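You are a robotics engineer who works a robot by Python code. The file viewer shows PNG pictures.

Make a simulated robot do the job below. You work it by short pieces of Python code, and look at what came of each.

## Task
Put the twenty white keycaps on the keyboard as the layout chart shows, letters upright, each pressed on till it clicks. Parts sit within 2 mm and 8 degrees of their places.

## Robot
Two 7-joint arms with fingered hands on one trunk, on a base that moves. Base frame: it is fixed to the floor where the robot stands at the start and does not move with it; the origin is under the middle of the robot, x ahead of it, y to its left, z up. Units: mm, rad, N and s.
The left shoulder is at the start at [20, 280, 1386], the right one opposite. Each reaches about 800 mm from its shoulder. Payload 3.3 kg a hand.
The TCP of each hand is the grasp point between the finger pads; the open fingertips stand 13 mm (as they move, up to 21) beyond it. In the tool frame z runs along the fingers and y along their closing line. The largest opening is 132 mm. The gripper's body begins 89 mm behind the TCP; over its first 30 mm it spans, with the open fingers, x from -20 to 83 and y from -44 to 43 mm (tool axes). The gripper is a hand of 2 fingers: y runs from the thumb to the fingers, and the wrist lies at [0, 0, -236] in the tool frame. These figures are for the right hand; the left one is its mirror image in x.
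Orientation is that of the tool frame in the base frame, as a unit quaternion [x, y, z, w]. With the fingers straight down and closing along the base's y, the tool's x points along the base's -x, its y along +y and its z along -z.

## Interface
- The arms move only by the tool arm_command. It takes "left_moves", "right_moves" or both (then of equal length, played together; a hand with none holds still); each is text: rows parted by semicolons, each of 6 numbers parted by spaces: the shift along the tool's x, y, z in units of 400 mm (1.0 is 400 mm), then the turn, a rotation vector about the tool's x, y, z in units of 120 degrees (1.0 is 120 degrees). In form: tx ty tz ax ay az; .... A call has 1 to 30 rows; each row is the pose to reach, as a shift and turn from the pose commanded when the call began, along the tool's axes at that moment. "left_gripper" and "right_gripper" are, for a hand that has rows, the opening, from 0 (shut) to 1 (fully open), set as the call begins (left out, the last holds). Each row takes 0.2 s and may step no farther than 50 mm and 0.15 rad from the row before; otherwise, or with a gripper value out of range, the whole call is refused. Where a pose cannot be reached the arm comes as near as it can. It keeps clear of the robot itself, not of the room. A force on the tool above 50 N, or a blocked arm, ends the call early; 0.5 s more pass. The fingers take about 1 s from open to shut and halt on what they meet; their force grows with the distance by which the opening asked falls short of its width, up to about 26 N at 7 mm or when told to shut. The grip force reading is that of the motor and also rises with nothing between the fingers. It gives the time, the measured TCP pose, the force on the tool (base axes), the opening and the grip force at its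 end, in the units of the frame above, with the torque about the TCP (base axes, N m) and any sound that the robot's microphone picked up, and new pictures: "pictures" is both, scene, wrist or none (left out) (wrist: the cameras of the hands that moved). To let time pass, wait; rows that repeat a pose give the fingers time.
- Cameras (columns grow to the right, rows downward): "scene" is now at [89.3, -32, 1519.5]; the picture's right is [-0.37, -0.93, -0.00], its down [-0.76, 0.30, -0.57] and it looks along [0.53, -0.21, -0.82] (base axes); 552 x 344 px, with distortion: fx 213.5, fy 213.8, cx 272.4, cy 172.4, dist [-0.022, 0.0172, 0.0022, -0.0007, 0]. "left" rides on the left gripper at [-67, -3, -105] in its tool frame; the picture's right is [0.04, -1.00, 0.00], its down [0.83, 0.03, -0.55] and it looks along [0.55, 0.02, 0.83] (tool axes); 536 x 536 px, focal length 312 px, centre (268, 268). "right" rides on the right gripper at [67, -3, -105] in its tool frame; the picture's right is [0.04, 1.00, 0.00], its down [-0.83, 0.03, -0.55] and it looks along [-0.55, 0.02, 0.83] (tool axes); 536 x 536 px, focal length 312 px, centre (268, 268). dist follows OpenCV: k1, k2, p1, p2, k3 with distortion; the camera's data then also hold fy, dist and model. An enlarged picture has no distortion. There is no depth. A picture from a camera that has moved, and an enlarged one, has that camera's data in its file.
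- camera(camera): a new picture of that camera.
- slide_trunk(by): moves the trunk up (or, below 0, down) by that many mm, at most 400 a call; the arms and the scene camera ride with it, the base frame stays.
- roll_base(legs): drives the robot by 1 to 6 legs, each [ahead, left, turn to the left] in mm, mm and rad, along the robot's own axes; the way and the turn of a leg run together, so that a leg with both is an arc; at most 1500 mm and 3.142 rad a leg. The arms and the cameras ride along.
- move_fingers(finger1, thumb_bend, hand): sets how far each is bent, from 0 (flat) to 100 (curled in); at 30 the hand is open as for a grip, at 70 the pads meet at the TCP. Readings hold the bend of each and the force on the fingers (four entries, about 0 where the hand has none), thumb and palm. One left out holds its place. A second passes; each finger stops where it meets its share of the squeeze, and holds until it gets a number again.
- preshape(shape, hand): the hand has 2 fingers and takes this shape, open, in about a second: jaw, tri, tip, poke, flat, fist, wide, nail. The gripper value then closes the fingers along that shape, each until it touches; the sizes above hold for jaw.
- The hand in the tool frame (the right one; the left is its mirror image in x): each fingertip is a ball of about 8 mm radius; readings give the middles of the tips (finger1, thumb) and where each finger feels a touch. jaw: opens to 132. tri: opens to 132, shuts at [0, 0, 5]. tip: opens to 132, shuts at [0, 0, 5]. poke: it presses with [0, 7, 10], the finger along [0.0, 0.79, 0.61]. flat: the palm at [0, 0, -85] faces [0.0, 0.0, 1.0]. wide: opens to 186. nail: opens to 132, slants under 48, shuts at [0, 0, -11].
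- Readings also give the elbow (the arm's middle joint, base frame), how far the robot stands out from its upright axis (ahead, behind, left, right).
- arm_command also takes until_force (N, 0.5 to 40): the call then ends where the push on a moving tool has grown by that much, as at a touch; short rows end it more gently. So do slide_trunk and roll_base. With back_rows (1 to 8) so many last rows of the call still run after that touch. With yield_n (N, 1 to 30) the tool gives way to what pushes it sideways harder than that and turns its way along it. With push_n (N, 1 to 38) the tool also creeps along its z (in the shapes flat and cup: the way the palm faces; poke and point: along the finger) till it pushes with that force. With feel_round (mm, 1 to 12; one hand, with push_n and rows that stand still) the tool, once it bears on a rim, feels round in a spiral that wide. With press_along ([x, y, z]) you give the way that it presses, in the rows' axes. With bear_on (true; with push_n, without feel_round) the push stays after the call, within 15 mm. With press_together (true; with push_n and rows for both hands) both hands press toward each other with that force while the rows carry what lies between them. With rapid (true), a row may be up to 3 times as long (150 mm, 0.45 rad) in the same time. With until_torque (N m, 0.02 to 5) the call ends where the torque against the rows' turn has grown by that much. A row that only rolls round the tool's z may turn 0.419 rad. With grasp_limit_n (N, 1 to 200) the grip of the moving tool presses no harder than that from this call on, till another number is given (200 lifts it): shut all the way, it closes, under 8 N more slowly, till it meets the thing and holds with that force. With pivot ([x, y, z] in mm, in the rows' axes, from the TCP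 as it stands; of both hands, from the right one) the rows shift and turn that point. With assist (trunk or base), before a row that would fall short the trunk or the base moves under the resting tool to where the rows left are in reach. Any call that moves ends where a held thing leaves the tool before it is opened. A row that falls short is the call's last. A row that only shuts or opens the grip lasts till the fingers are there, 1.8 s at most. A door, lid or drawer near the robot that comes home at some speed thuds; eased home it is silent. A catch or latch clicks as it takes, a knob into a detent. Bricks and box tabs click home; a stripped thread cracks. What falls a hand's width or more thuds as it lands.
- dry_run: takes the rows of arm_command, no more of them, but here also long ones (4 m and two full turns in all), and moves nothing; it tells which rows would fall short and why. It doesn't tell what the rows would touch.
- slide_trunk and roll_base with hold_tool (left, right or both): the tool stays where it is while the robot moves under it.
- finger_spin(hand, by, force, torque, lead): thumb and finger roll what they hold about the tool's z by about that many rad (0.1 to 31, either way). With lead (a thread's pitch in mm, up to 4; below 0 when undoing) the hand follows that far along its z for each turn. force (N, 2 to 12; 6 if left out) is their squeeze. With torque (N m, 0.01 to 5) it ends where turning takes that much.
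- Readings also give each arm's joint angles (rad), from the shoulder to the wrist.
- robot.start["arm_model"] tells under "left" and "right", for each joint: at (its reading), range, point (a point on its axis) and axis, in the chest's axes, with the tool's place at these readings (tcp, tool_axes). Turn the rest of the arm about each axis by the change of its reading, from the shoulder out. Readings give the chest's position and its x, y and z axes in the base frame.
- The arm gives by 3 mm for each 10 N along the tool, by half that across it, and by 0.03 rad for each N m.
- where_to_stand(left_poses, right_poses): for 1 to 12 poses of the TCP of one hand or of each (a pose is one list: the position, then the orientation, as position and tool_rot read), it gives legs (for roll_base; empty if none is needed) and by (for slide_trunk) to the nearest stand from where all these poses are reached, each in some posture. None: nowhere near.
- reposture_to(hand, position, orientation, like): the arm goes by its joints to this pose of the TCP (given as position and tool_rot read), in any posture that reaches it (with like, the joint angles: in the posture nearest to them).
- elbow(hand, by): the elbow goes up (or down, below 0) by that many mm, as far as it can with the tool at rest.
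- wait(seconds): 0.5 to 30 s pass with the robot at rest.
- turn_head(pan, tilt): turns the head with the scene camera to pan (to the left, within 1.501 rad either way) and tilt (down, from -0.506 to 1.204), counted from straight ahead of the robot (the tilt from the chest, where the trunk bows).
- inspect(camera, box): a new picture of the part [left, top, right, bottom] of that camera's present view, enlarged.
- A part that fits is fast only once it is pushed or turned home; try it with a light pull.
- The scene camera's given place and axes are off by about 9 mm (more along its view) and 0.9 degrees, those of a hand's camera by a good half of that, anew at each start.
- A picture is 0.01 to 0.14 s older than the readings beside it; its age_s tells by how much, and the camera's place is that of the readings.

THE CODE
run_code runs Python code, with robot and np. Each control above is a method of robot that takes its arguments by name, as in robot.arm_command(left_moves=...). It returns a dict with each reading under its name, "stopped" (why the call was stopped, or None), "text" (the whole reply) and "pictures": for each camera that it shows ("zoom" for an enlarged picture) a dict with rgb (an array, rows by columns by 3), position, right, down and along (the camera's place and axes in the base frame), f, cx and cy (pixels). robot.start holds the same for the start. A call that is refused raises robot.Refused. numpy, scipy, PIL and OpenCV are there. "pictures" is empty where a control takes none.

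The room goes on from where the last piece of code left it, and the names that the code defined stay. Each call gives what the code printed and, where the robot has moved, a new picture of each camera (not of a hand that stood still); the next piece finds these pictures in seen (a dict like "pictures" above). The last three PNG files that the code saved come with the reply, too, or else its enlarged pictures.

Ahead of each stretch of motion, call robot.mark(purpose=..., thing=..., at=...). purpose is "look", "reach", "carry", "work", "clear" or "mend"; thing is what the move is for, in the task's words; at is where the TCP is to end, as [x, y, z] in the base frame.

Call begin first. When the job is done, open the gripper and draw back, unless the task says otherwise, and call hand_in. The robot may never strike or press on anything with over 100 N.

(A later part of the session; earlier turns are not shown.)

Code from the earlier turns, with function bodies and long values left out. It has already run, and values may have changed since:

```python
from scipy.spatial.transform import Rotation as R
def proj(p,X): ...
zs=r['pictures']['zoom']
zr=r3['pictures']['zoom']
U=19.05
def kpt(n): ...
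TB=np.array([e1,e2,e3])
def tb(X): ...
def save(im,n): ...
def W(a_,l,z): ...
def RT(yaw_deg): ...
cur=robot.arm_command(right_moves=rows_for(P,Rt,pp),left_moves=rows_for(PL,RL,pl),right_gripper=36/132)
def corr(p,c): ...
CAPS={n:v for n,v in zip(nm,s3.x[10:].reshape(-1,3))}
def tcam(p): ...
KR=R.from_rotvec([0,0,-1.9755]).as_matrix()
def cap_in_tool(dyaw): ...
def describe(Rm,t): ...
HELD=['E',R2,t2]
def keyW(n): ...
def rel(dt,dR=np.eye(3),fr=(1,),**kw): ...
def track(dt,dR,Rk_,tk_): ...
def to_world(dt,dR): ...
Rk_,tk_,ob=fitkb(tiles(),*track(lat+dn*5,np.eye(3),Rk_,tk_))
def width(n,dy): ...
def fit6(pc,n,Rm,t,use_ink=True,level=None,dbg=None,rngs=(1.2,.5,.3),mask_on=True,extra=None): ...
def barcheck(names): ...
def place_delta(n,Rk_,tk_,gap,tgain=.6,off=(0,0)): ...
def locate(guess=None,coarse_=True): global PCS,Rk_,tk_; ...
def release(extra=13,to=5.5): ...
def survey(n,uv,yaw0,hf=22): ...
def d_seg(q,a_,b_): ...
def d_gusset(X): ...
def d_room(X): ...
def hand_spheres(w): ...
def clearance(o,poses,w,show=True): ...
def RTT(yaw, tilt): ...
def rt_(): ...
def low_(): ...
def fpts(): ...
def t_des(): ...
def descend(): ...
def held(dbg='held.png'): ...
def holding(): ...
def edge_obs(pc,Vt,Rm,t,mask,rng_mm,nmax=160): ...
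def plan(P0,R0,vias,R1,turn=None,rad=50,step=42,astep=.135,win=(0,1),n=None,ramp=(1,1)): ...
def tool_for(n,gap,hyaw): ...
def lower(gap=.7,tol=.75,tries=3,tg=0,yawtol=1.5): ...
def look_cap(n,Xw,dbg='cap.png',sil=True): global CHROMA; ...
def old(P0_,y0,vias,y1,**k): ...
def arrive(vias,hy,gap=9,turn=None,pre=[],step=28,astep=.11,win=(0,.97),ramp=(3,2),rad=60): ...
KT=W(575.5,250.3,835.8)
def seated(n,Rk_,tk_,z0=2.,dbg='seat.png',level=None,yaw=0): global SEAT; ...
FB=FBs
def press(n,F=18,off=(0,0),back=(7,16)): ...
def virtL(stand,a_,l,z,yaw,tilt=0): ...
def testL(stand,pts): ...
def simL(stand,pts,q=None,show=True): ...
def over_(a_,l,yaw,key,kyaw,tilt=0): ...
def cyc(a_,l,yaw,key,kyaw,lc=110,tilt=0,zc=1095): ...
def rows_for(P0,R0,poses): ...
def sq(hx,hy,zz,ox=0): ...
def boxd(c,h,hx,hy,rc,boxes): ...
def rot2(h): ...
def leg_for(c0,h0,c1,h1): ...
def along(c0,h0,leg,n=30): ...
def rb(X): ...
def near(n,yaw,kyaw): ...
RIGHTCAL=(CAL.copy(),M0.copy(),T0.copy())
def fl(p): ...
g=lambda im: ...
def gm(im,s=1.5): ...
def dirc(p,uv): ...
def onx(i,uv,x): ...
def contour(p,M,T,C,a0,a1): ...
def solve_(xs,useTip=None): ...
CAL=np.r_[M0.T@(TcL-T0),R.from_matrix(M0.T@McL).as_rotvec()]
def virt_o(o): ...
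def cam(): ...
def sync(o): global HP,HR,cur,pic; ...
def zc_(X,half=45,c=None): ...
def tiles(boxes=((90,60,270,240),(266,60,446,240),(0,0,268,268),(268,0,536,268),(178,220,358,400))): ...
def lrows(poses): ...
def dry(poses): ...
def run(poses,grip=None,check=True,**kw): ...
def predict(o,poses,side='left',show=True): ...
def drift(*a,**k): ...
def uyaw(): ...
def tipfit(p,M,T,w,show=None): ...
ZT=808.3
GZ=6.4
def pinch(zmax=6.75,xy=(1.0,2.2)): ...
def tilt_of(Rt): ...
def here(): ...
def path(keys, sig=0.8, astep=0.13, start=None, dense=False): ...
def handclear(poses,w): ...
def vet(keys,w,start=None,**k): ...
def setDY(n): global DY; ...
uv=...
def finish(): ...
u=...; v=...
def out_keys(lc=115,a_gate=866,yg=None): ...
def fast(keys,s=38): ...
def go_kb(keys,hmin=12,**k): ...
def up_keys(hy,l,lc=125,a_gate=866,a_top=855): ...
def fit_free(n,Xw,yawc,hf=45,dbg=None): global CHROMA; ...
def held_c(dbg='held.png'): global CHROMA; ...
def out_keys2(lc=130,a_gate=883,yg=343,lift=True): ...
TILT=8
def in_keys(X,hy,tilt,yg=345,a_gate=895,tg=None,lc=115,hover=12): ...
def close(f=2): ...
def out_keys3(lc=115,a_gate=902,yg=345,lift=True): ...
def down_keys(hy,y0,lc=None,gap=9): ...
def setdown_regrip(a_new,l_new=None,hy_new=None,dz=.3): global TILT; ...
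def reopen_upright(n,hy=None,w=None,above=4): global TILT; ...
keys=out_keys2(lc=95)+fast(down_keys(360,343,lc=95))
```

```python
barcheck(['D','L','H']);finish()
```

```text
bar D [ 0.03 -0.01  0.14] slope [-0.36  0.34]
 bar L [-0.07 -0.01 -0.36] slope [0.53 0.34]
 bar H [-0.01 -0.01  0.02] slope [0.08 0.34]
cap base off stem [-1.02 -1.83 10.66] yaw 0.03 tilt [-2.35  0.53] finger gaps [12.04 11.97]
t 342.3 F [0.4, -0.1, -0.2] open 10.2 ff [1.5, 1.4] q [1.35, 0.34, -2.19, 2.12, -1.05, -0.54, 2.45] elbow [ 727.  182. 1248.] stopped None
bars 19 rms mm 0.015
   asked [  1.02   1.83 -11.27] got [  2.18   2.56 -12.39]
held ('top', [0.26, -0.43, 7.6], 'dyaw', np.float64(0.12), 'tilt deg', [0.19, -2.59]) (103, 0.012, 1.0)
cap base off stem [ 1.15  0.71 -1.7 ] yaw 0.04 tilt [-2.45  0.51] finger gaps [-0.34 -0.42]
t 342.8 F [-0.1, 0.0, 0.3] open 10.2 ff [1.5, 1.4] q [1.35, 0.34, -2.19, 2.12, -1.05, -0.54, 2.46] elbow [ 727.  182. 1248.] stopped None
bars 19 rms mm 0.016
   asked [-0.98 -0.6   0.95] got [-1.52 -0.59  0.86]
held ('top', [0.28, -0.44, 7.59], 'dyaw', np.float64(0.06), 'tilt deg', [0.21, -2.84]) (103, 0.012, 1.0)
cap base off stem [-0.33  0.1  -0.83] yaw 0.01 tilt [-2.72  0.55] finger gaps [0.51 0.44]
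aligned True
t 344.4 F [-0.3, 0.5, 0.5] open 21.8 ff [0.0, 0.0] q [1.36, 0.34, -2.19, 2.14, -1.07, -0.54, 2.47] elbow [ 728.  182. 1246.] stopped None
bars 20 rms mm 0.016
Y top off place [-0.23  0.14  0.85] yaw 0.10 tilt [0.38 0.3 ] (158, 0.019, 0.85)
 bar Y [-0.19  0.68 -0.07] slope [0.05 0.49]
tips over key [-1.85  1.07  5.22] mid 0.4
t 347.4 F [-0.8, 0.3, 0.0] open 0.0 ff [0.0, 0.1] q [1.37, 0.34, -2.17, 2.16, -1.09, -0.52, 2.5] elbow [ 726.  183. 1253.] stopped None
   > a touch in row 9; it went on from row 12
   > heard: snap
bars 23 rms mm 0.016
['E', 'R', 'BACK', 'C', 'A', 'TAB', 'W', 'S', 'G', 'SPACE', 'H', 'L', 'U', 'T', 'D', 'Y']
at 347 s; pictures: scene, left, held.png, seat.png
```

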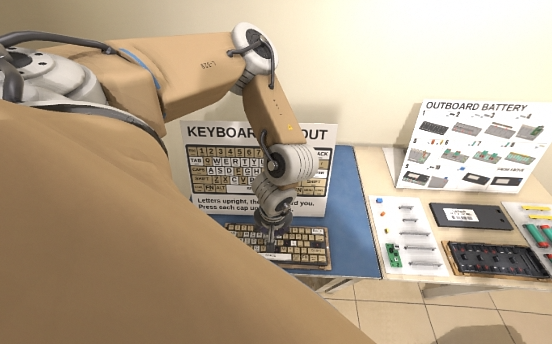

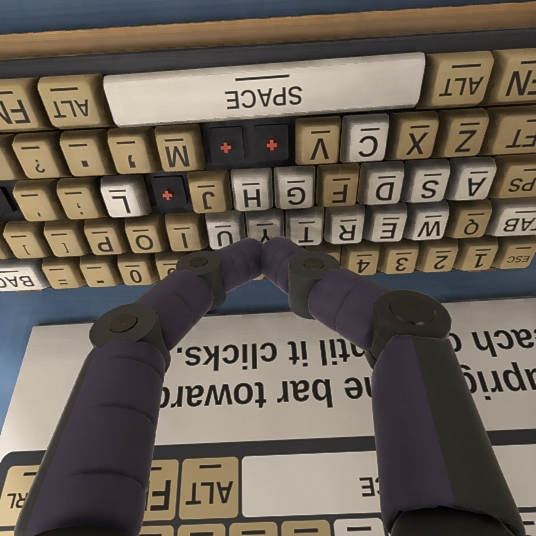

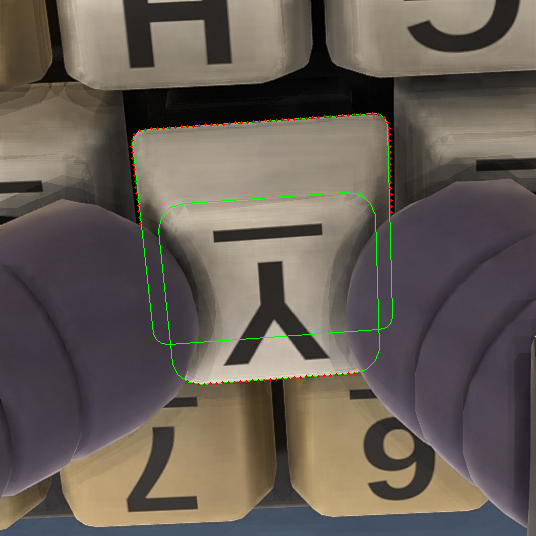

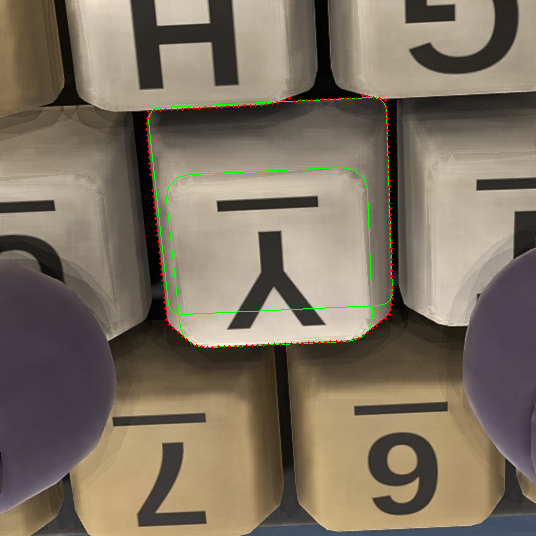

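```python
TILT=0;a_,l,yw=CAPS['K'];hy=yw+540;print(CAPS['K'],hy)
keys=up_keys(hy,l,lc=115,a_gate=880)+[(880,l,925,hy,0,30),(a_+2,l,850,hy,0,30),(a_,l,ZT+GZ+12,hy,0,12)]
pp,hc,ac,ok=vet(keys,25);print(handclear([(W(a_,l,ZT+GZ),RT(hy))],25));assert ok and hc>14 and ac>12
robot.mark(purpose='reach',thing='keycap K',at=W(a_,l,ZT+GZ).round().tolist())
o=run(pp,grip=25,grasp_limit_n=12);assert o['stopped'] is None;print(setDY('K'))
Rm,t=look_cap('K',W(a_,l,ZT))
```

```text
[ 870.64  196.31 -151.07] 388.9273800439887
hand: chart, wall, strut [17.4 21.  65. ] at [16.  15.3 22.7]
pred q [ 1.4   0.78 -2.25  1.14 -0.77  0.18  1.74] maxerr 0.2 elbow [ 763.  305. 1267.] q7 1.74 2.58 q3min -2.25 q4max 2.32 q5min -1.45
rows 23 hand (18.3, 15, 'chart', [68.0, 0.0, -108.0]) arm (23.0, 15, 'wall', 0)
['every row is in reach']
[[39.29 30.36 62.79]]
t 352.5 F [-0.3, -0.1, -0.3] open 25.1 ff [0.0, 0.1] q [1.35, 0.82, -2.14, 1.15, -0.83, 0.13, 1.68] elbow [ 760.  314. 1263.] stopped None
   at [872.98 199.11 827.94] yaw 28.8 aim [870.64 196.31 826.7 ]
180
K ('top', [1.23, -0.31, 20.49], 'dyaw', np.float64(180.02), 'tilt deg', [-0.23, 0.05]) (160, 0.017, 1.0) world [872.   198.19 807.45]
at 352 s; pictures: scene, left, cap.png
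```

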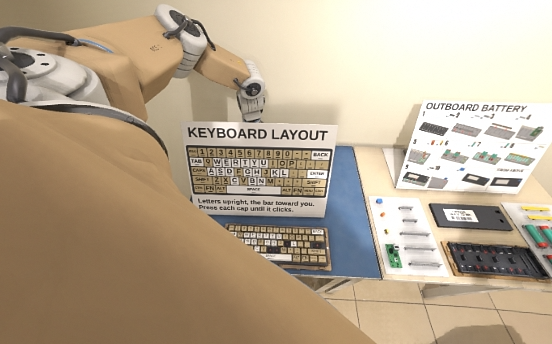

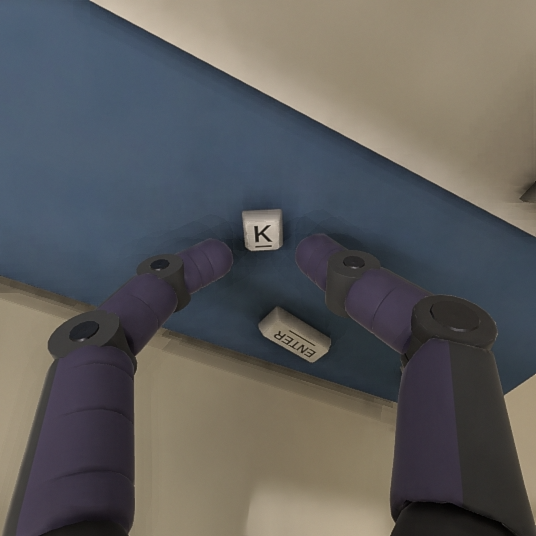

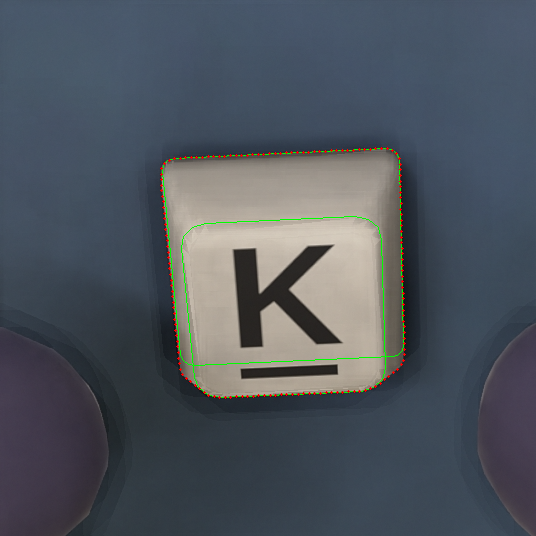

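```python
pc_=corr(pic,CAL);survey('ENTER',proj(pc_,W(*CAPS['ENTER'][:2],ZT)),CAPS['ENTER'][2],hf=48)
pinch()
keys=[(here()[0]+1,here()[1],here()[2]+14,uyaw()-2,0,11),(882,190,910,350,0,30),(884,170,1045,315,0,34),(858,150,1112,295,0,38)]+fast(down_keys(180,295,lc=110))
pp,hc,ac,ok=vet(keys,12,astep=.145)
```

```text
survey ENTER [923.96 243.89 -12.55] rms 2.7
t 353.9 F [0.3, 0.5, -0.8] open 25.2 ff [0.0, 0.1] q [1.31, 0.8, -2.13, 1.11, -0.8, 0.13, 1.68] elbow [ 759.  311. 1256.] stopped None
K ('top', [-0.31, 0.6, 6.53], 'dyaw', np.float64(179.94), 'tilt deg', [0.27, 0.22]) (160, 0.023, 1.0) world [871.83 197.77 807.11]
   off the wanted pinch [-0.31  0.6   0.13]
ff [0.0, 0.1, 0.0, 0.1, 0.1, 0.1]
t 355.3 F [0.4, -0.3, 0.5] open 10.2 ff [2.4, 2.6] q [1.31, 0.8, -2.13, 1.11, -0.8, 0.13, 1.68] elbow [ 759.  311. 1256.] stopped None
held(c) ('top', [-1.06, 0.98, 6.68], 'dyaw', np.float64(180.31), 'tilt deg', [0.14, 0.17]) (97, 0.011, 1.0)
holding True
hand: chart, wall, strut [17.  17.8 64.3] at [ 7.7  9.  19.3]
pred q [ 1.52  0.07 -2.35  2.03 -0.86 -0.37 -0.55] maxerr 0.2 elbow [ 690.  115. 1292.] q7 -0.55 1.66 q3min -2.39 q4max 2.24 q5min -1.25
rows 30 hand (17.0, 7, 'chart', [68.0, 0.0, -108.0]) arm (19.9, 8, 'wall', 0)
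['every row is in reach']
at 355 s; pictures: scene, left, cap.png, held.png
```

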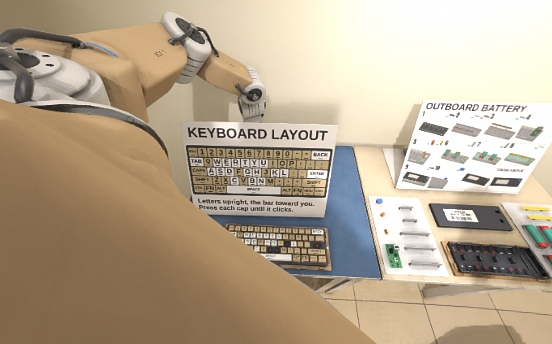

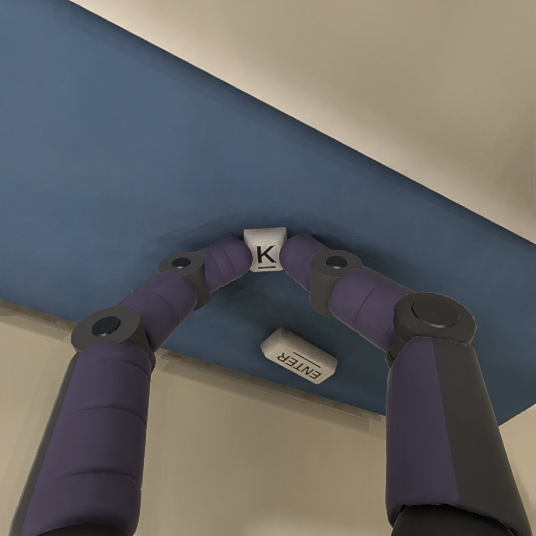

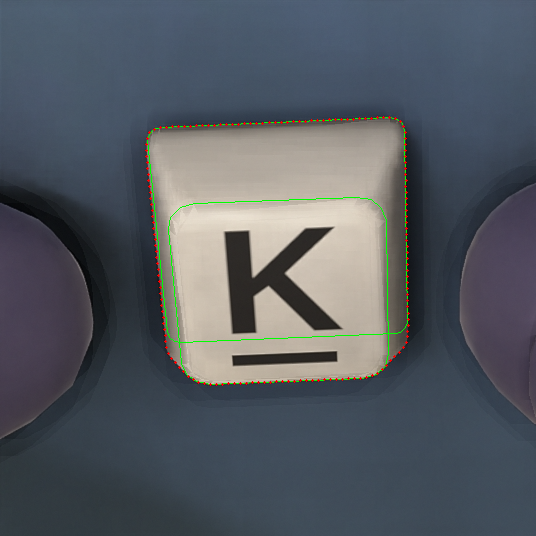

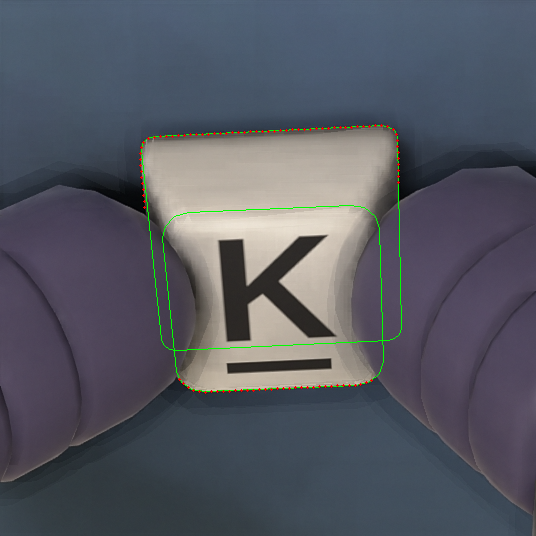

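```python
robot.mark(purpose='carry',thing='keycap K',at=(keyW('K')+[0,0,FB]).round().tolist())
h=here();o=run([(HP+W(d*.1,0,d),RT(h[3]-d*.3)) for d in (2,8,20)],check=False);held_c();print(holding(),cur['right_fingertips'],cur['left_touch'],cur['left_finger_force'])
```

```text
t 356.4 F [-0.9, 0.4, 0.2] open 10.0 ff [2.4, 2.4] q [1.37, 0.83, -2.15, 1.17, -0.84, 0.13, 1.59] elbow [ 764.  317. 1273.] stopped None
held(c) ('top', [-0.87, 0.79, 6.85], 'dyaw', np.float64(180.3), 'tilt deg', [0.33, 0.61]) (100, 0.012, 1.0)
True [[-0.1, -12.0, 5.1], [-0.2, 13.8, 5.4]] [[0.1, 6.0, 7.2], [0.1, -8.1, 7.1]] 2.5
at 356 s; pictures: scene, left, held.png
```

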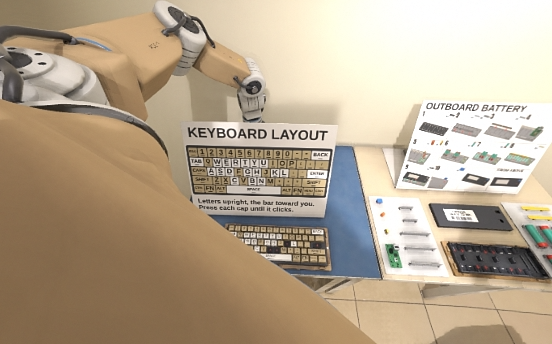

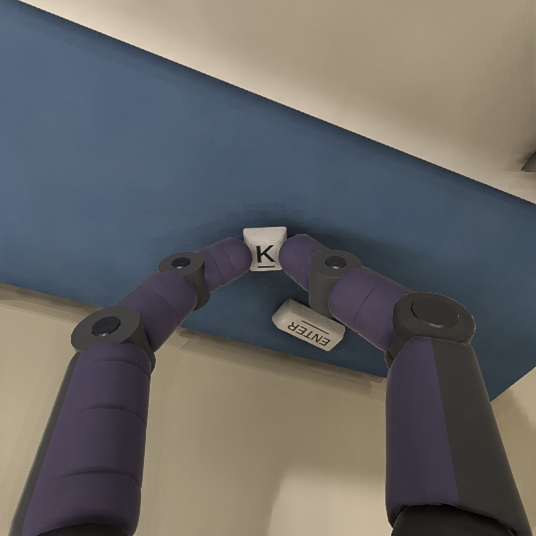

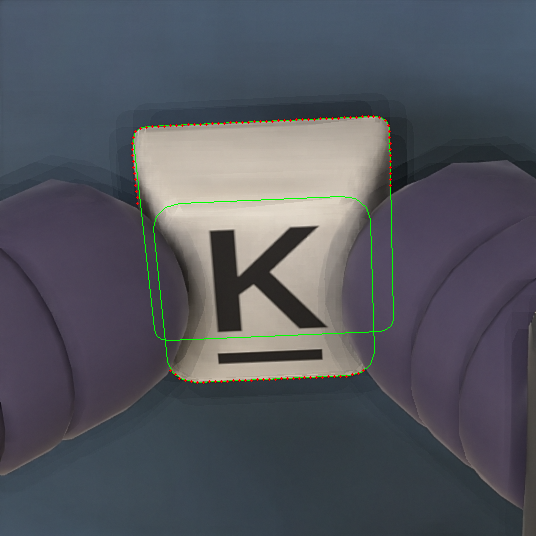

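```python
keys=[(882,190,910,352,0,30),(884,170,1045,315,0,34),(858,150,1112,295,0,38)]+fast(down_keys(180,295,lc=110))
go_kb(keys,13,astep=.142)
```

```text
hand: chart, wall, strut [16.4 17.8 64.5] at [ 5.7  7.3 18.3]
pred q [ 1.51  0.07 -2.34  2.02 -0.87 -0.37 -0.55] maxerr 0.1 elbow [ 691.  116. 1291.] q7 -0.55 1.53 q3min -2.37 q4max 2.24 q5min -1.27
rows 29 hand (16.4, 5, 'chart', [68.0, 0.0, -108.0]) arm (19.8, 7, 'wall', 0)
['every row is in reach']
t 362.3 F [0.0, 0.9, 1.3] open 0.0 ff [0.1, 0.0] q [1.53, 0.17, -2.22, 2.11, -1.01, -0.35, -0.47] elbow [ 705.  133. 1296.] stopped stopped in row 28 (left hand): the held thing left the tool; the commanded pose is now the measured one
   at [547.26  77.02 883.11] yaw -176.3 aim [538.1   74.99 859.2 ]
Traceback (most recent call last):
  File "code169", line 3, in <module>
    go_kb(keys,13,astep=.142)
    ~~~~~^^^^^^^^^^^^^^^^^^^^
  File "code146", line 5, in go_kb
    o=run(pp);assert o['stopped'] is None and holding()
                     ^^^^^^^^^^^^^^^^^^^^^^^^^^^^^^^^^^
AssertionError
at 362 s; pictures: scene, left
```

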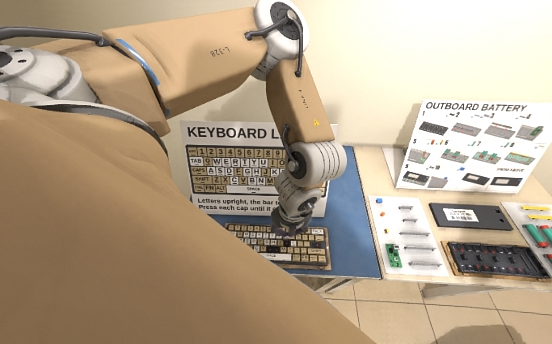

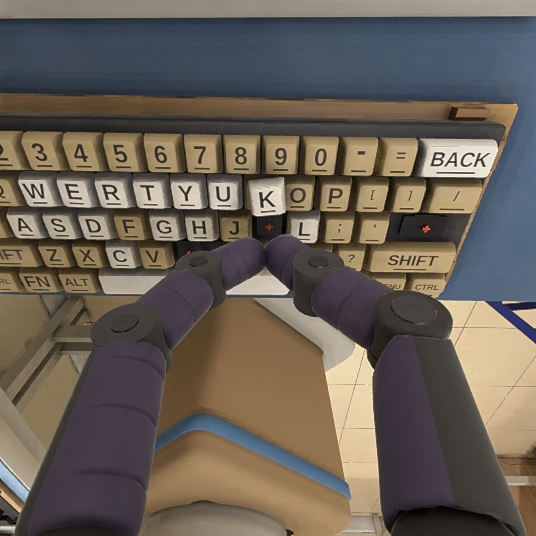

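```python
print('kb',tb(locate()))
X=tk_+Rk_@(kpt('I')+[0,0,8]);p=zc_(HP+HR@X,45);save(p['rgb'],'a.png');pc=tcam(p)
uv=proj(pc,X);print(uv)
zs=robot.inspect(camera='scene',box=[265,215,325,255])['pictures']['zoom'];save(zs['rgb'],'b.png')
pr_=robot.camera(camera='right')['pictures']['right'];u,v=proj(corr(pr_,RIGHTCAL[0]),keyW('I'));print(u,v)
zr=robot.inspect(camera='right',box=[int(u-22),int(v-22),int(u+22),int(v+22)])['pictures']['zoom'];save(zr['rgb'],'c.png')
```

```text
bars 19 rms mm 0.014
kb [574.13 250.81 833.18]
Traceback (most recent call last):
  File "code170", line 3, in <module>
    X=tk_+Rk_@(kpt('I')+[0,0,8]);p=zc_(HP+HR@X,45);save(p['rgb'],'a.png');pc=tcam(p)
               ~~~^^^^^
  File "code4", line 5, in kpt
    def kpt(n): return np.array([KEY[n][0]*U,-KEY[n][1]*U,0.])
                                 ~~~^^^
KeyError: 'I'
at 362 s; pictures: 1437_zoom.png, 1438_zoom.png, 1439_zoom.png
```

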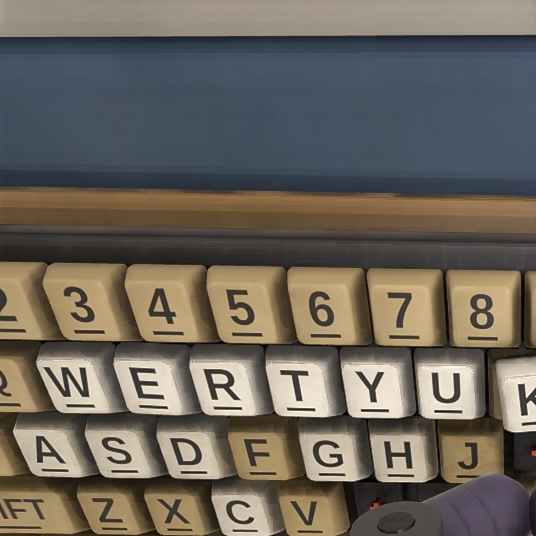

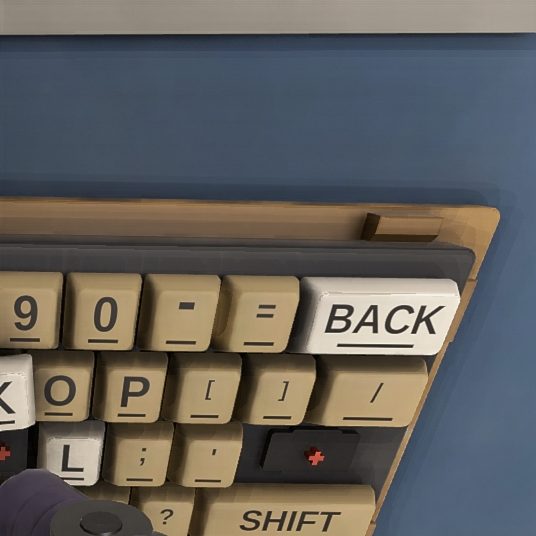

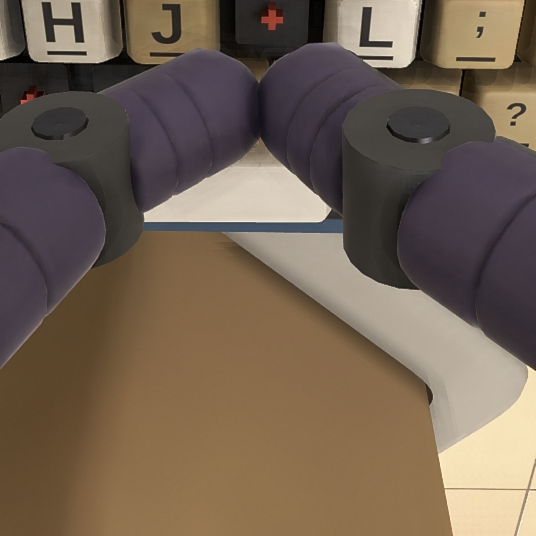

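```python
kI=kpt('U')+[U,0,0]
X=tk_+Rk_@(kI+[0,0,8]);p=zc_(HP+HR@X,45);save(p['rgb'],'a.png');pc=tcam(p)
uv=proj(pc,X);print(uv)
zs=robot.inspect(camera='scene',box=[265,215,325,255])['pictures']['zoom'];save(zs['rgb'],'b.png')
pr_=robot.camera(camera='right')['pictures']['right'];u,v=proj(corr(pr_,RIGHTCAL[0]),KT+KR@kI);print(u,v)
zr=robot.inspect(camera='right',box=[int(u-22),int(v-22),int(u+22),int(v+22)])['pictures']['zoom'];save(zr['rgb'],'c.png')
```

```text
[270.8  269.13]
139.8263392161115 358.142847223283
at 362 s; pictures: a.png, b.png, c.png
```

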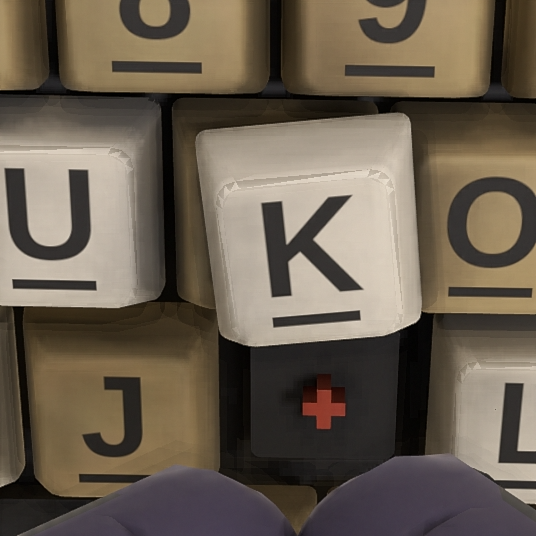

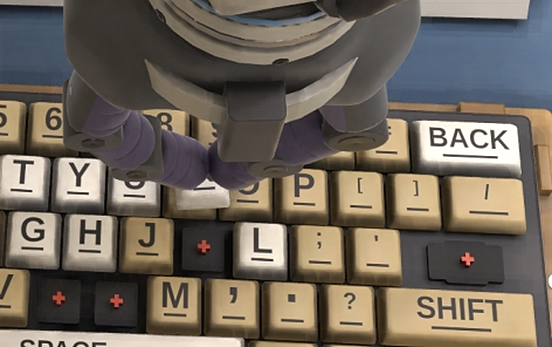

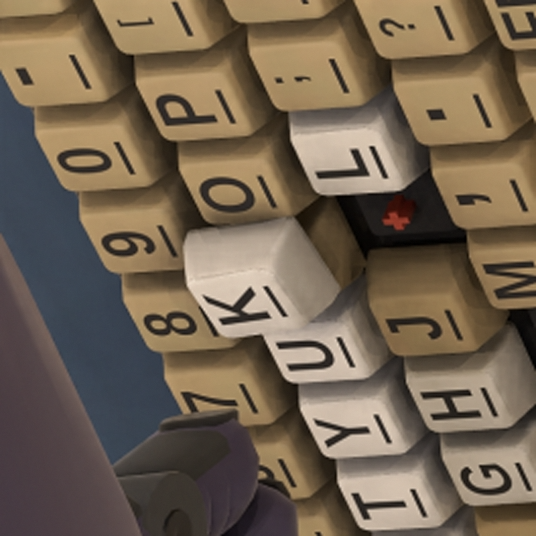

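```python
Rg=Rk_@R.from_rotvec([0,0,np.radians(2.5)]).as_matrix();tg_=tk_+Rk_@(kI+[2.5,-1.5,8.2])
for lev in (None,(Rk_[:,2],.001)):
    R2,t2,q=fit6(pc,'K',Rg,tg_,dbg='a.png' if lev is None else 'b.png',rngs=(1.5,.8,.5,.3),level=lev)
    A=Rk_.T@R2;print('K top off I',(Rk_.T@(t2-tk_)-kI).round(2),'yaw %.2f'%np.degrees(np.arctan2(A[1,0],A[0,0])),'tilt',np.degrees(A[:2,2]).round(2),q)
    if lev is None: KF=(R2,t2)
```

```text
K top off I [3.31 0.65 7.46] yaw 6.16 tilt [-0.35 -0.27] (160, 0.024, 0.99)
K top off I [3.32 0.64 7.42] yaw 6.07 tilt [-0.08 -0.05] (160, 0.019, 0.99)
at 362 s; pictures: a.png, b.png
```

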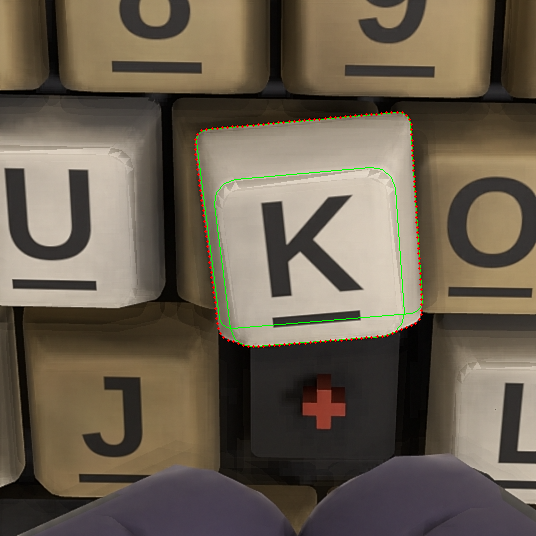

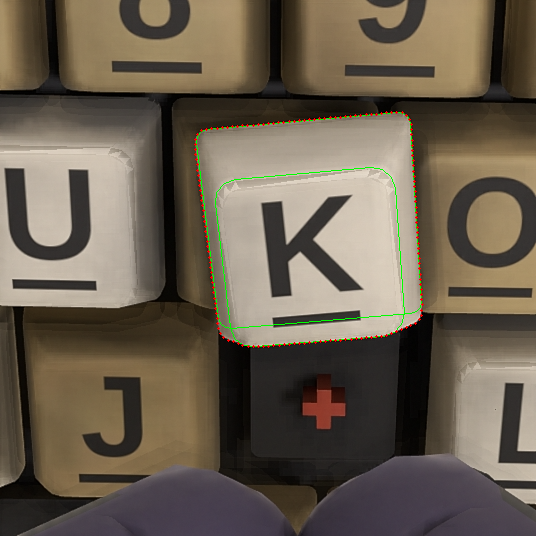

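```python
HELD[:]=['K',R2,t2];DY=180;TILT=0
def to_pinch(z0):
    Rm,t=HELD[1],HELD[2];dR=Rm@cap_in_tool(DY).T;return t-dR@np.array([0,0,z0]),dR
def refit(dt,dR,dbg='cap.png'):
    n=HELD[0];kp=Rk0.T@(t0_-tk0);Rr=Rk0.T@R0_
    locate(track(dt,dR,Rk0,tk0),False);t=tk_+Rk_@kp;p=zc_(HP+HR@(t+[0,0,3]),45)
    R2,t2,q=fit6(tcam(p),n,Rk_@Rr,t,dbg=dbg,rngs=(.8,.5,.3),level=(Rk_[:,2],.002));HELD[1:]=[R2,t2]
    print(describe(R2,t2),q,'on kb',(Rk_.T@(t2-tk_)-kI).round(2),'finger gaps',((fpts()-tk_)@Rk_)[:,2])
dt,dR=to_pinch(6.8+10);Rk0,tk0,R0_,t0_=Rk_.copy(),tk_.copy(),HELD[1].copy(),HELD[2].copy()
robot.mark(purpose='mend',thing='keycap K',at=(HP+HR@to_pinch(6.8)[0]).round().tolist())
rel(dt,dR,(.2,.55,.85,1),grip=25,grasp_limit_n=12);refit(dt,dR)
```

```text
t 364.3 F [0.3, -0.5, -0.8] open 25.5 ff [0.0, 0.1] q [1.44, 0.22, -2.21, 2.02, -1.01, -0.4, -0.56] elbow [ 711.  151. 1270.] stopped None
bars 16 rms mm 0.013
('top', [-0.21, 1.11, 16.56], 'dyaw', np.float64(180.02), 'tilt deg', [-0.22, 0.31]) (160, 0.033, 1.0) on kb [3.32 0.61 7.52] finger gaps [9.6  9.77]
at 364 s; pictures: scene, left, cap.png
```

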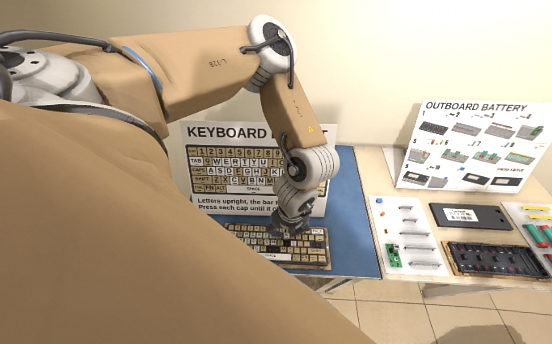

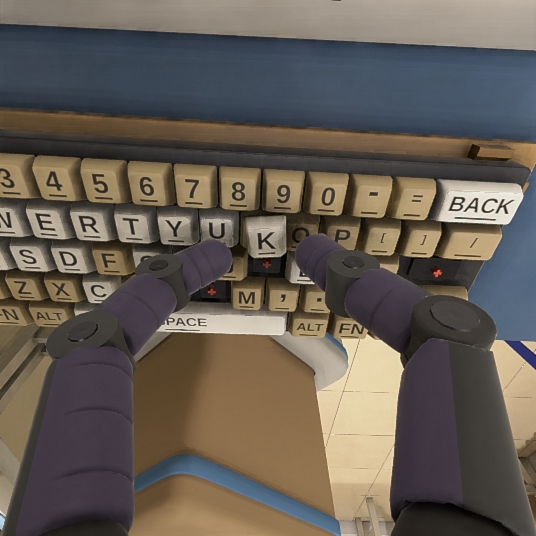

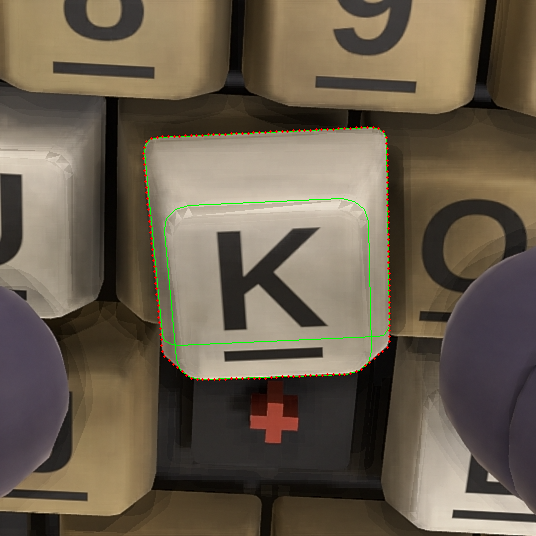

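```python
dt,dR=to_pinch(6.9);Rk0,tk0,R0_,t0_=Rk_.copy(),tk_.copy(),HELD[1].copy(),HELD[2].copy()
rel(dt,dR,(.7,1));refit(dt,dR);print(cur['right_finger forces'])
```

```text
t 365.0 F [-0.4, 0.6, 0.9] open 25.5 ff [0.1, 0.1] q [1.41, 0.23, -2.22, 1.99, -0.98, -0.41, -0.6] elbow [ 712.  156. 1263.] stopped None
bars 14 rms mm 0.011
('top', [-0.33, -0.3, 6.55], 'dyaw', np.float64(180.07), 'tilt deg', [0.29, -0.08]) (160, 0.029, 1.0) on kb [3.32 0.6  7.55] finger gaps [-0.25 -0.37]
[0.1, 0.1, 0.1, 0.0, 0.1, 0.1]
at 365 s; pictures: scene, left, cap.png
```

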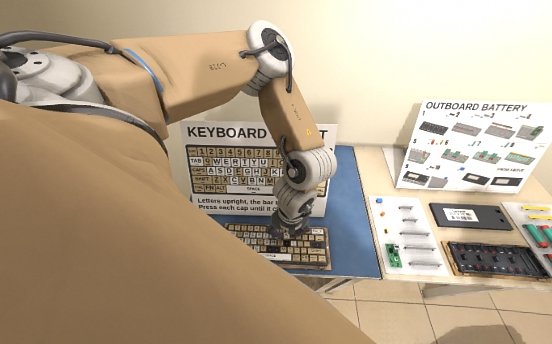

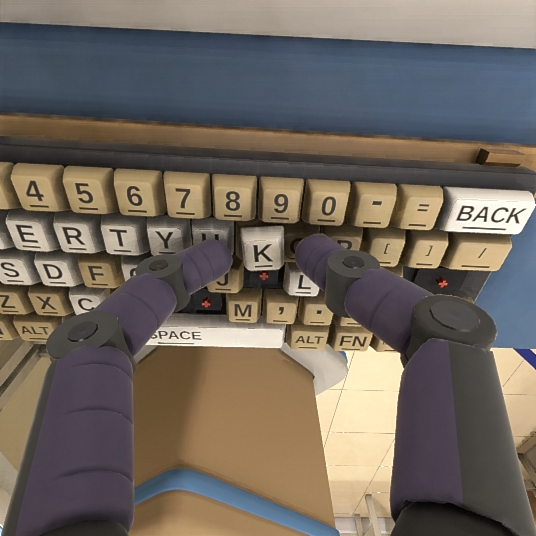

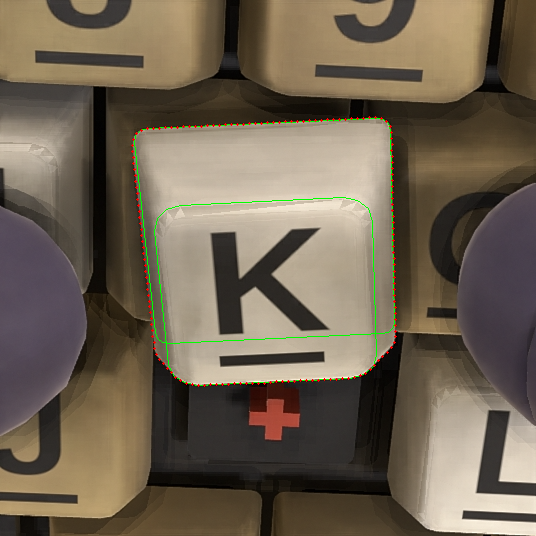

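```python
rel(np.zeros(3),np.eye(3),(1,1),grip=0,grasp_limit_n=1.6)
if not holding(): rel(np.zeros(3),np.eye(3),(1,1))
locate((Rk_,tk_),False);held();print(holding(),cur['left_touch'],(Rk_.T@(HELD[2]-tk_)-kI).round(2))
```

```text
t 366.2 F [0.4, -0.3, 0.2] open 13.0 ff [1.4, 1.3] q [1.41, 0.23, -2.22, 1.99, -0.98, -0.41, -0.6] elbow [ 712.  156. 1263.] stopped None
bars 14 rms mm 0.008
held ('top', [-0.11, 0.92, 6.52], 'dyaw', np.float64(179.9), 'tilt deg', [0.49, -1.71]) (108, 0.024, 1.0)
True [[0.1, 5.9, 7.0], [0.2, -7.8, 6.7]] [4.63 0.87 7.84]
at 366 s; pictures: scene, left, held.png
```

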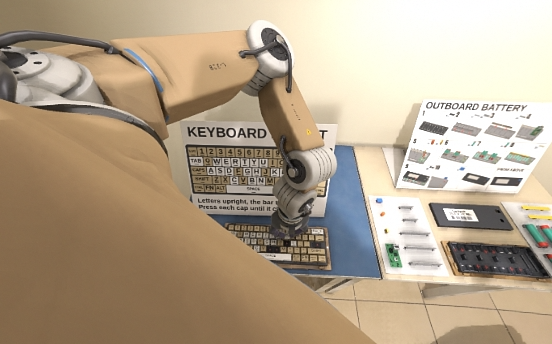

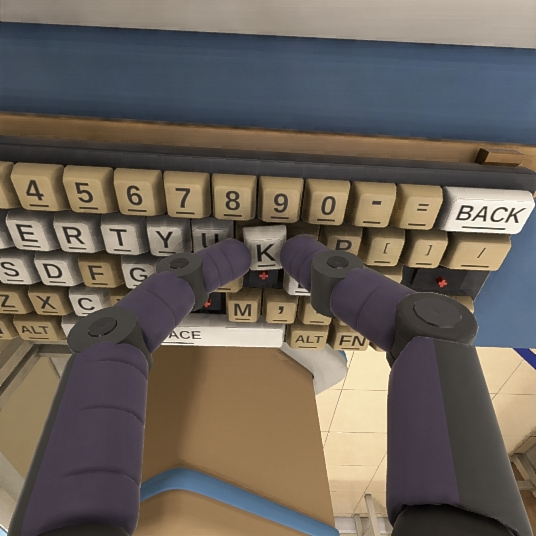

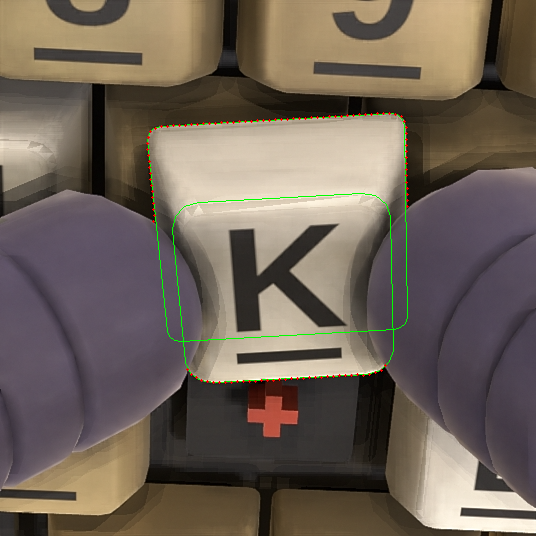

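```python
robot.mark(purpose='carry',thing='keycap K',at=(keyW('K')+[0,0,FB]).round().tolist())
dt,dR=place_delta('K',Rk_,tk_,3.0,tgain=0);up=Rk_[:,2];rv=R.from_matrix(dR).as_rotvec();lat=dt-up*(dt@up);g=track(dt,dR,Rk_,tk_)
pp=[to_world(lat*f_+up*z_,R.from_rotvec(rv*f_).as_matrix()) for f_,z_ in ((0,2.5),(.2,4.5),(.6,4.5),(.9,4),(1,dt@up))]
o=run(pp,check=False);assert holding();locate(g,False);held();finish()
```

```text
t 367.5 F [0.0, 0.1, 0.1] open 10.2 ff [1.4, 1.4] q [1.4, 0.17, -2.21, 2.01, -1.0, -0.42, -0.62] elbow [ 703.  138. 1260.] stopped None
bars 18 rms mm 0.013
held ('top', [-0.04, 0.41, 7.24], 'dyaw', np.float64(179.95), 'tilt deg', [0.72, -2.09]) (106, 0.014, 0.99)
cap base off stem [-0.11  0.63  2.19] yaw 0.27 tilt [ 1.9  -0.43] finger gaps [3.2  3.09]
t 368.0 F [-0.4, -0.1, 0.5] open 10.2 ff [1.3, 1.4] q [1.4, 0.17, -2.21, 2.0, -1.0, -0.43, -0.62] elbow [ 699.  136. 1261.] stopped None
bars 18 rms mm 0.013
   asked [ 0.11 -0.63 -2.39] got [ 0.33 -0.7  -3.09]
held ('top', [-0.04, 0.42, 7.26], 'dyaw', np.float64(179.96), 'tilt deg', [0.69, -2.06]) (108, 0.013, 0.98)
cap base off stem [ 0.23 -0.07 -0.92] yaw 0.29 tilt [ 1.88 -0.41] finger gaps [0.11 0.  ]
aligned True
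t 369.6 F [-0.3, -1.2, -0.4] open 21.5 ff [0.1, 0.0] q [1.41, 0.17, -2.21, 2.02, -1.01, -0.42, -0.61] elbow [ 703.  140. 1264.] stopped None
bars 18 rms mm 0.013
K top off place [ 0.24 -0.16  0.69] yaw 0.25 tilt [-0.28  0.14] (148, 0.014, 0.89)
 bar K [ 0.23 -0.6   0.29] slope [-0.03 -0.59]
tips over key [ 0.43 -0.2   5.74] mid 0.2
t 373.1 F [0.7, -0.8, 0.3] open 0.1 ff [0.0, 0.0] q [1.43, 0.18, -2.19, 2.06, -1.03, -0.42, -0.58] elbow [ 706.  137. 1271.] stopped None
   > a touch in row 8; it went on from row 12
   > heard: snap
bars 17 rms mm 0.023
['E', 'R', 'BACK', 'C', 'A', 'TAB', 'W', 'S', 'G', 'SPACE', 'H', 'L', 'U', 'T', 'D', 'Y', 'K']
at 373 s; pictures: scene, left, held.png, seat.png
```

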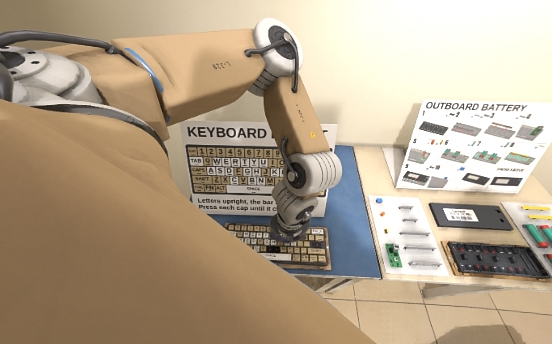

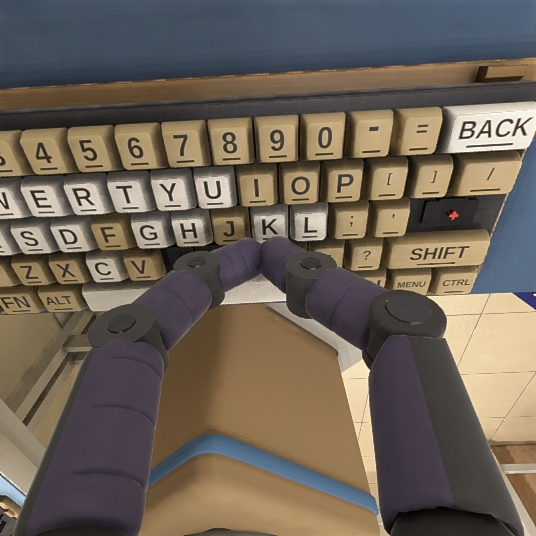

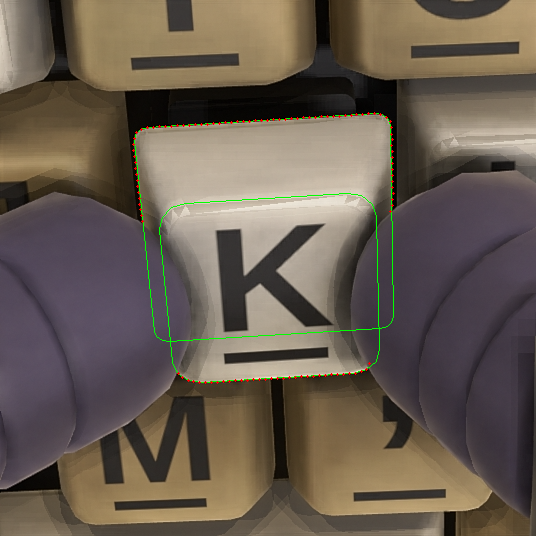

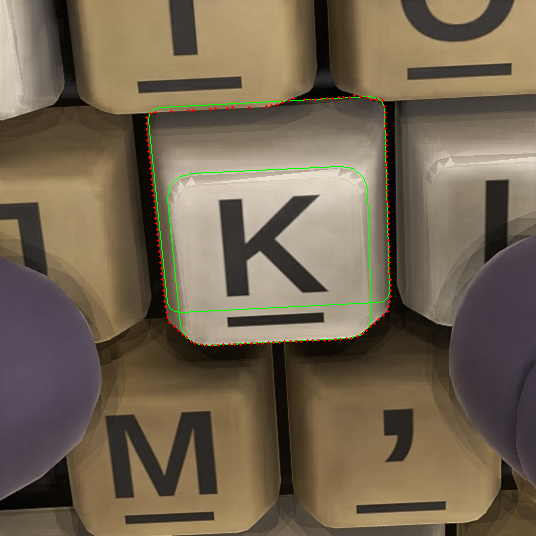

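```python
CAPS['ENTER']=np.array([923.6,244.8,-12.6])
TILT=12;a_,l,yw=CAPS['ENTER'];hy=yw+360
X=tb(W(a_,l,ZT)-RTT(hy,TILT)@t_des());print(X,handclear([(W(*X),RTT(hy,TILT))],49))
def in_keys2(X,hy,tilt,g,ys,lc=115,hover=12):
    h=here();l=X[1];y1,y2,y3=ys;f=lambda s:h[3]+(y1-h[3])*s
    return [(h[0]+18,h[1]*.8+lc*.2,h[2]+40,f(.1),0,36),(690,lc*.7+h[1]*.3,1062,f(.62),0,45),(755,lc+max(0,l-lc)*.1,1112,f(.8),0,42),(858,lc+(l-lc)*.5,1112,y1,0,38),(g[0],lc+(l-lc)*.75,1035,y2,tilt*.4,34),(g[1],l,925,y3,tilt*.9,30),(X[0]-5,l,X[2]+34,hy,tilt,30),(X[0]-2.5,l,X[2]+hover,hy,tilt,12)]
def tune(mk,w,g0,g1,**k):
    best=None
    for a0 in g0:
        for a1 in g1:
            pp=path(mk((a0,a1)),dense=True,**k);hc=handclear(pp[:-8],w).min()
            if best is None or hc>best[0]: best=(hc,(a0,a1))
    print('best',best);return mk(best[1])
keys=tune(lambda g:in_keys2(X,hy,TILT,g,(300,318,340)),49,range(872,900,4),range(892,920,4),astep=.14)
pp,hc,ac,ok=vet(keys,49,astep=.14)
```

```text
[922.48 245.05 815.41] [[44.09  9.51 36.28]]
best (np.float64(15.766643434393472), (896, 892))
hand: chart, wall, strut [17.  12.  37.1] at [11.7 27.7 27.7]
pred q [ 1.36  0.96 -2.24  1.23 -0.6  -0.03  0.91] maxerr 0.1 elbow [ 760.  357. 1271.] q7 -0.52 0.91 q3min -2.25 q4max 2.26 q5min -1.45
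rows 28 hand (12.0, 27, 'wall', [-36.0, 0.0, -125.0]) arm (27.0, 18, 'wall', 0)
['every row is in reach']
at 373 s; pictures: scene
```

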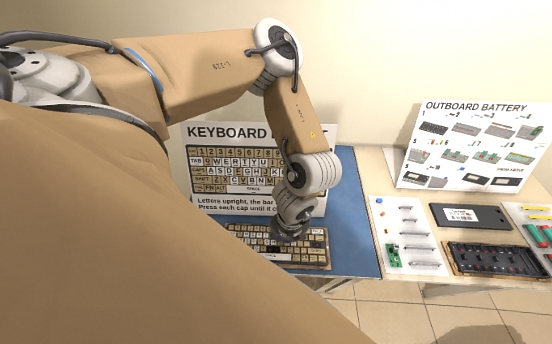

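```python
def tune(mk,w,g0,g1,**k):
    best=None
    for a0 in g0:
        for a1 in g1:
            pp=[p_ for p_ in path(mk((a0,a1)),dense=True,**k) if tb(p_[0])[0]>840 and tb(p_[0])[2]>890];hc=handclear(pp,w).min()
            if best is None or hc>best[0]: best=(hc,(a0,a1))
    print('best',best);return mk(best[1])
def in_keys2(X,hy,tilt,g,ys,lc=115,hover=12):
    h=here();l=X[1];y1,y2,y3=ys;f=lambda s:h[3]+(y1-h[3])*s
    return [(h[0]+18,h[1]*.8+lc*.2,h[2]+40,f(.1),0,36),(690,lc*.7+h[1]*.3,1064,f(.62),0,45),(752,lc+max(0,l-lc)*.1,1118,f(.8),0,42),(858,lc+(l-lc)*.5,1116,y1,0,38),(g[0],lc+(l-lc)*.75,1035,y2,tilt*.4,34),(g[1],l,925,y3,tilt*.9,30),(X[0]-6,l,X[2]+34,hy,tilt,30),(X[0]-2.5,l,X[2]+hover,hy,tilt,12)]
keys=tune(lambda g:in_keys2(X,hy,TILT,g,(300,318,340)),49,range(872,904,4),range(892,920,4),astep=.14)
pp,hc,ac,ok=vet(keys,49,astep=.14);print(handclear(pp,49)[10:].round().T);assert ok and hc>11
robot.mark(purpose='reach',thing='keycap ENTER',at=W(*X).round().tolist())
o=run(pp,grip=49,grasp_limit_n=12);assert o['stopped'] is None;print(setDY('ENTER'),here())
Rm,t=look_cap('ENTER',W(a_,l,ZT),sil=False);print(t-t_des())
```

```text
best (np.float64(21.07420121583027), (888, 904))
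hand: chart, wall, strut [21.9 12.  37.1] at [20.7 27.7 27.7]
pred q [ 1.37  0.96 -2.25  1.23 -0.59 -0.03  0.92] maxerr 0.0 elbow [ 760.  357. 1272.] q7 -0.52 0.92 q3min -2.26 q4max 2.27 q5min -1.45
rows 28 hand (12.0, 27, 'wall', [-36.0, 0.0, -125.0]) arm (31.0, 27, 'wall', 0)
['every row is in reach']
[[ 28.  22.  34.  38.  36.  45.  51.  55.  53.  31.  22.  30.  41.  44.  37.  37.  39.  40.]
 [181. 157. 130. 100.  69.  46.  33.  26.  23.  23.  24.  25.  23.  20.  16.  14.  13.  12.]
 [ 82. 105. 120. 128. 143. 156. 155. 142. 115.  90.  68.  54.  47.  43.  40.  38.  37.  37.]]
t 379.5 F [-0.1, 0.1, 0.8] open 48.1 ff [0.0, 0.0] q [1.26, 0.99, -2.08, 1.22, -0.64, -0.07, 0.83] elbow [ 753.  366. 1262.] stopped None
   at [921.68 242.09 825.64] yaw -12.8 aim [919.98 245.05 827.41]
0 [921.68 242.09 825.64 347.16  12.04]
ENTER ('top', [1.4, 1.64, 15.91], 'dyaw', np.float64(0.22), 'tilt deg', [11.95, 0.55]) (160, 0.01, 1.0) world [923.91 243.1  809.77]
[1.04 1.64 8.72]
at 380 s; pictures: scene, left, cap.png
```

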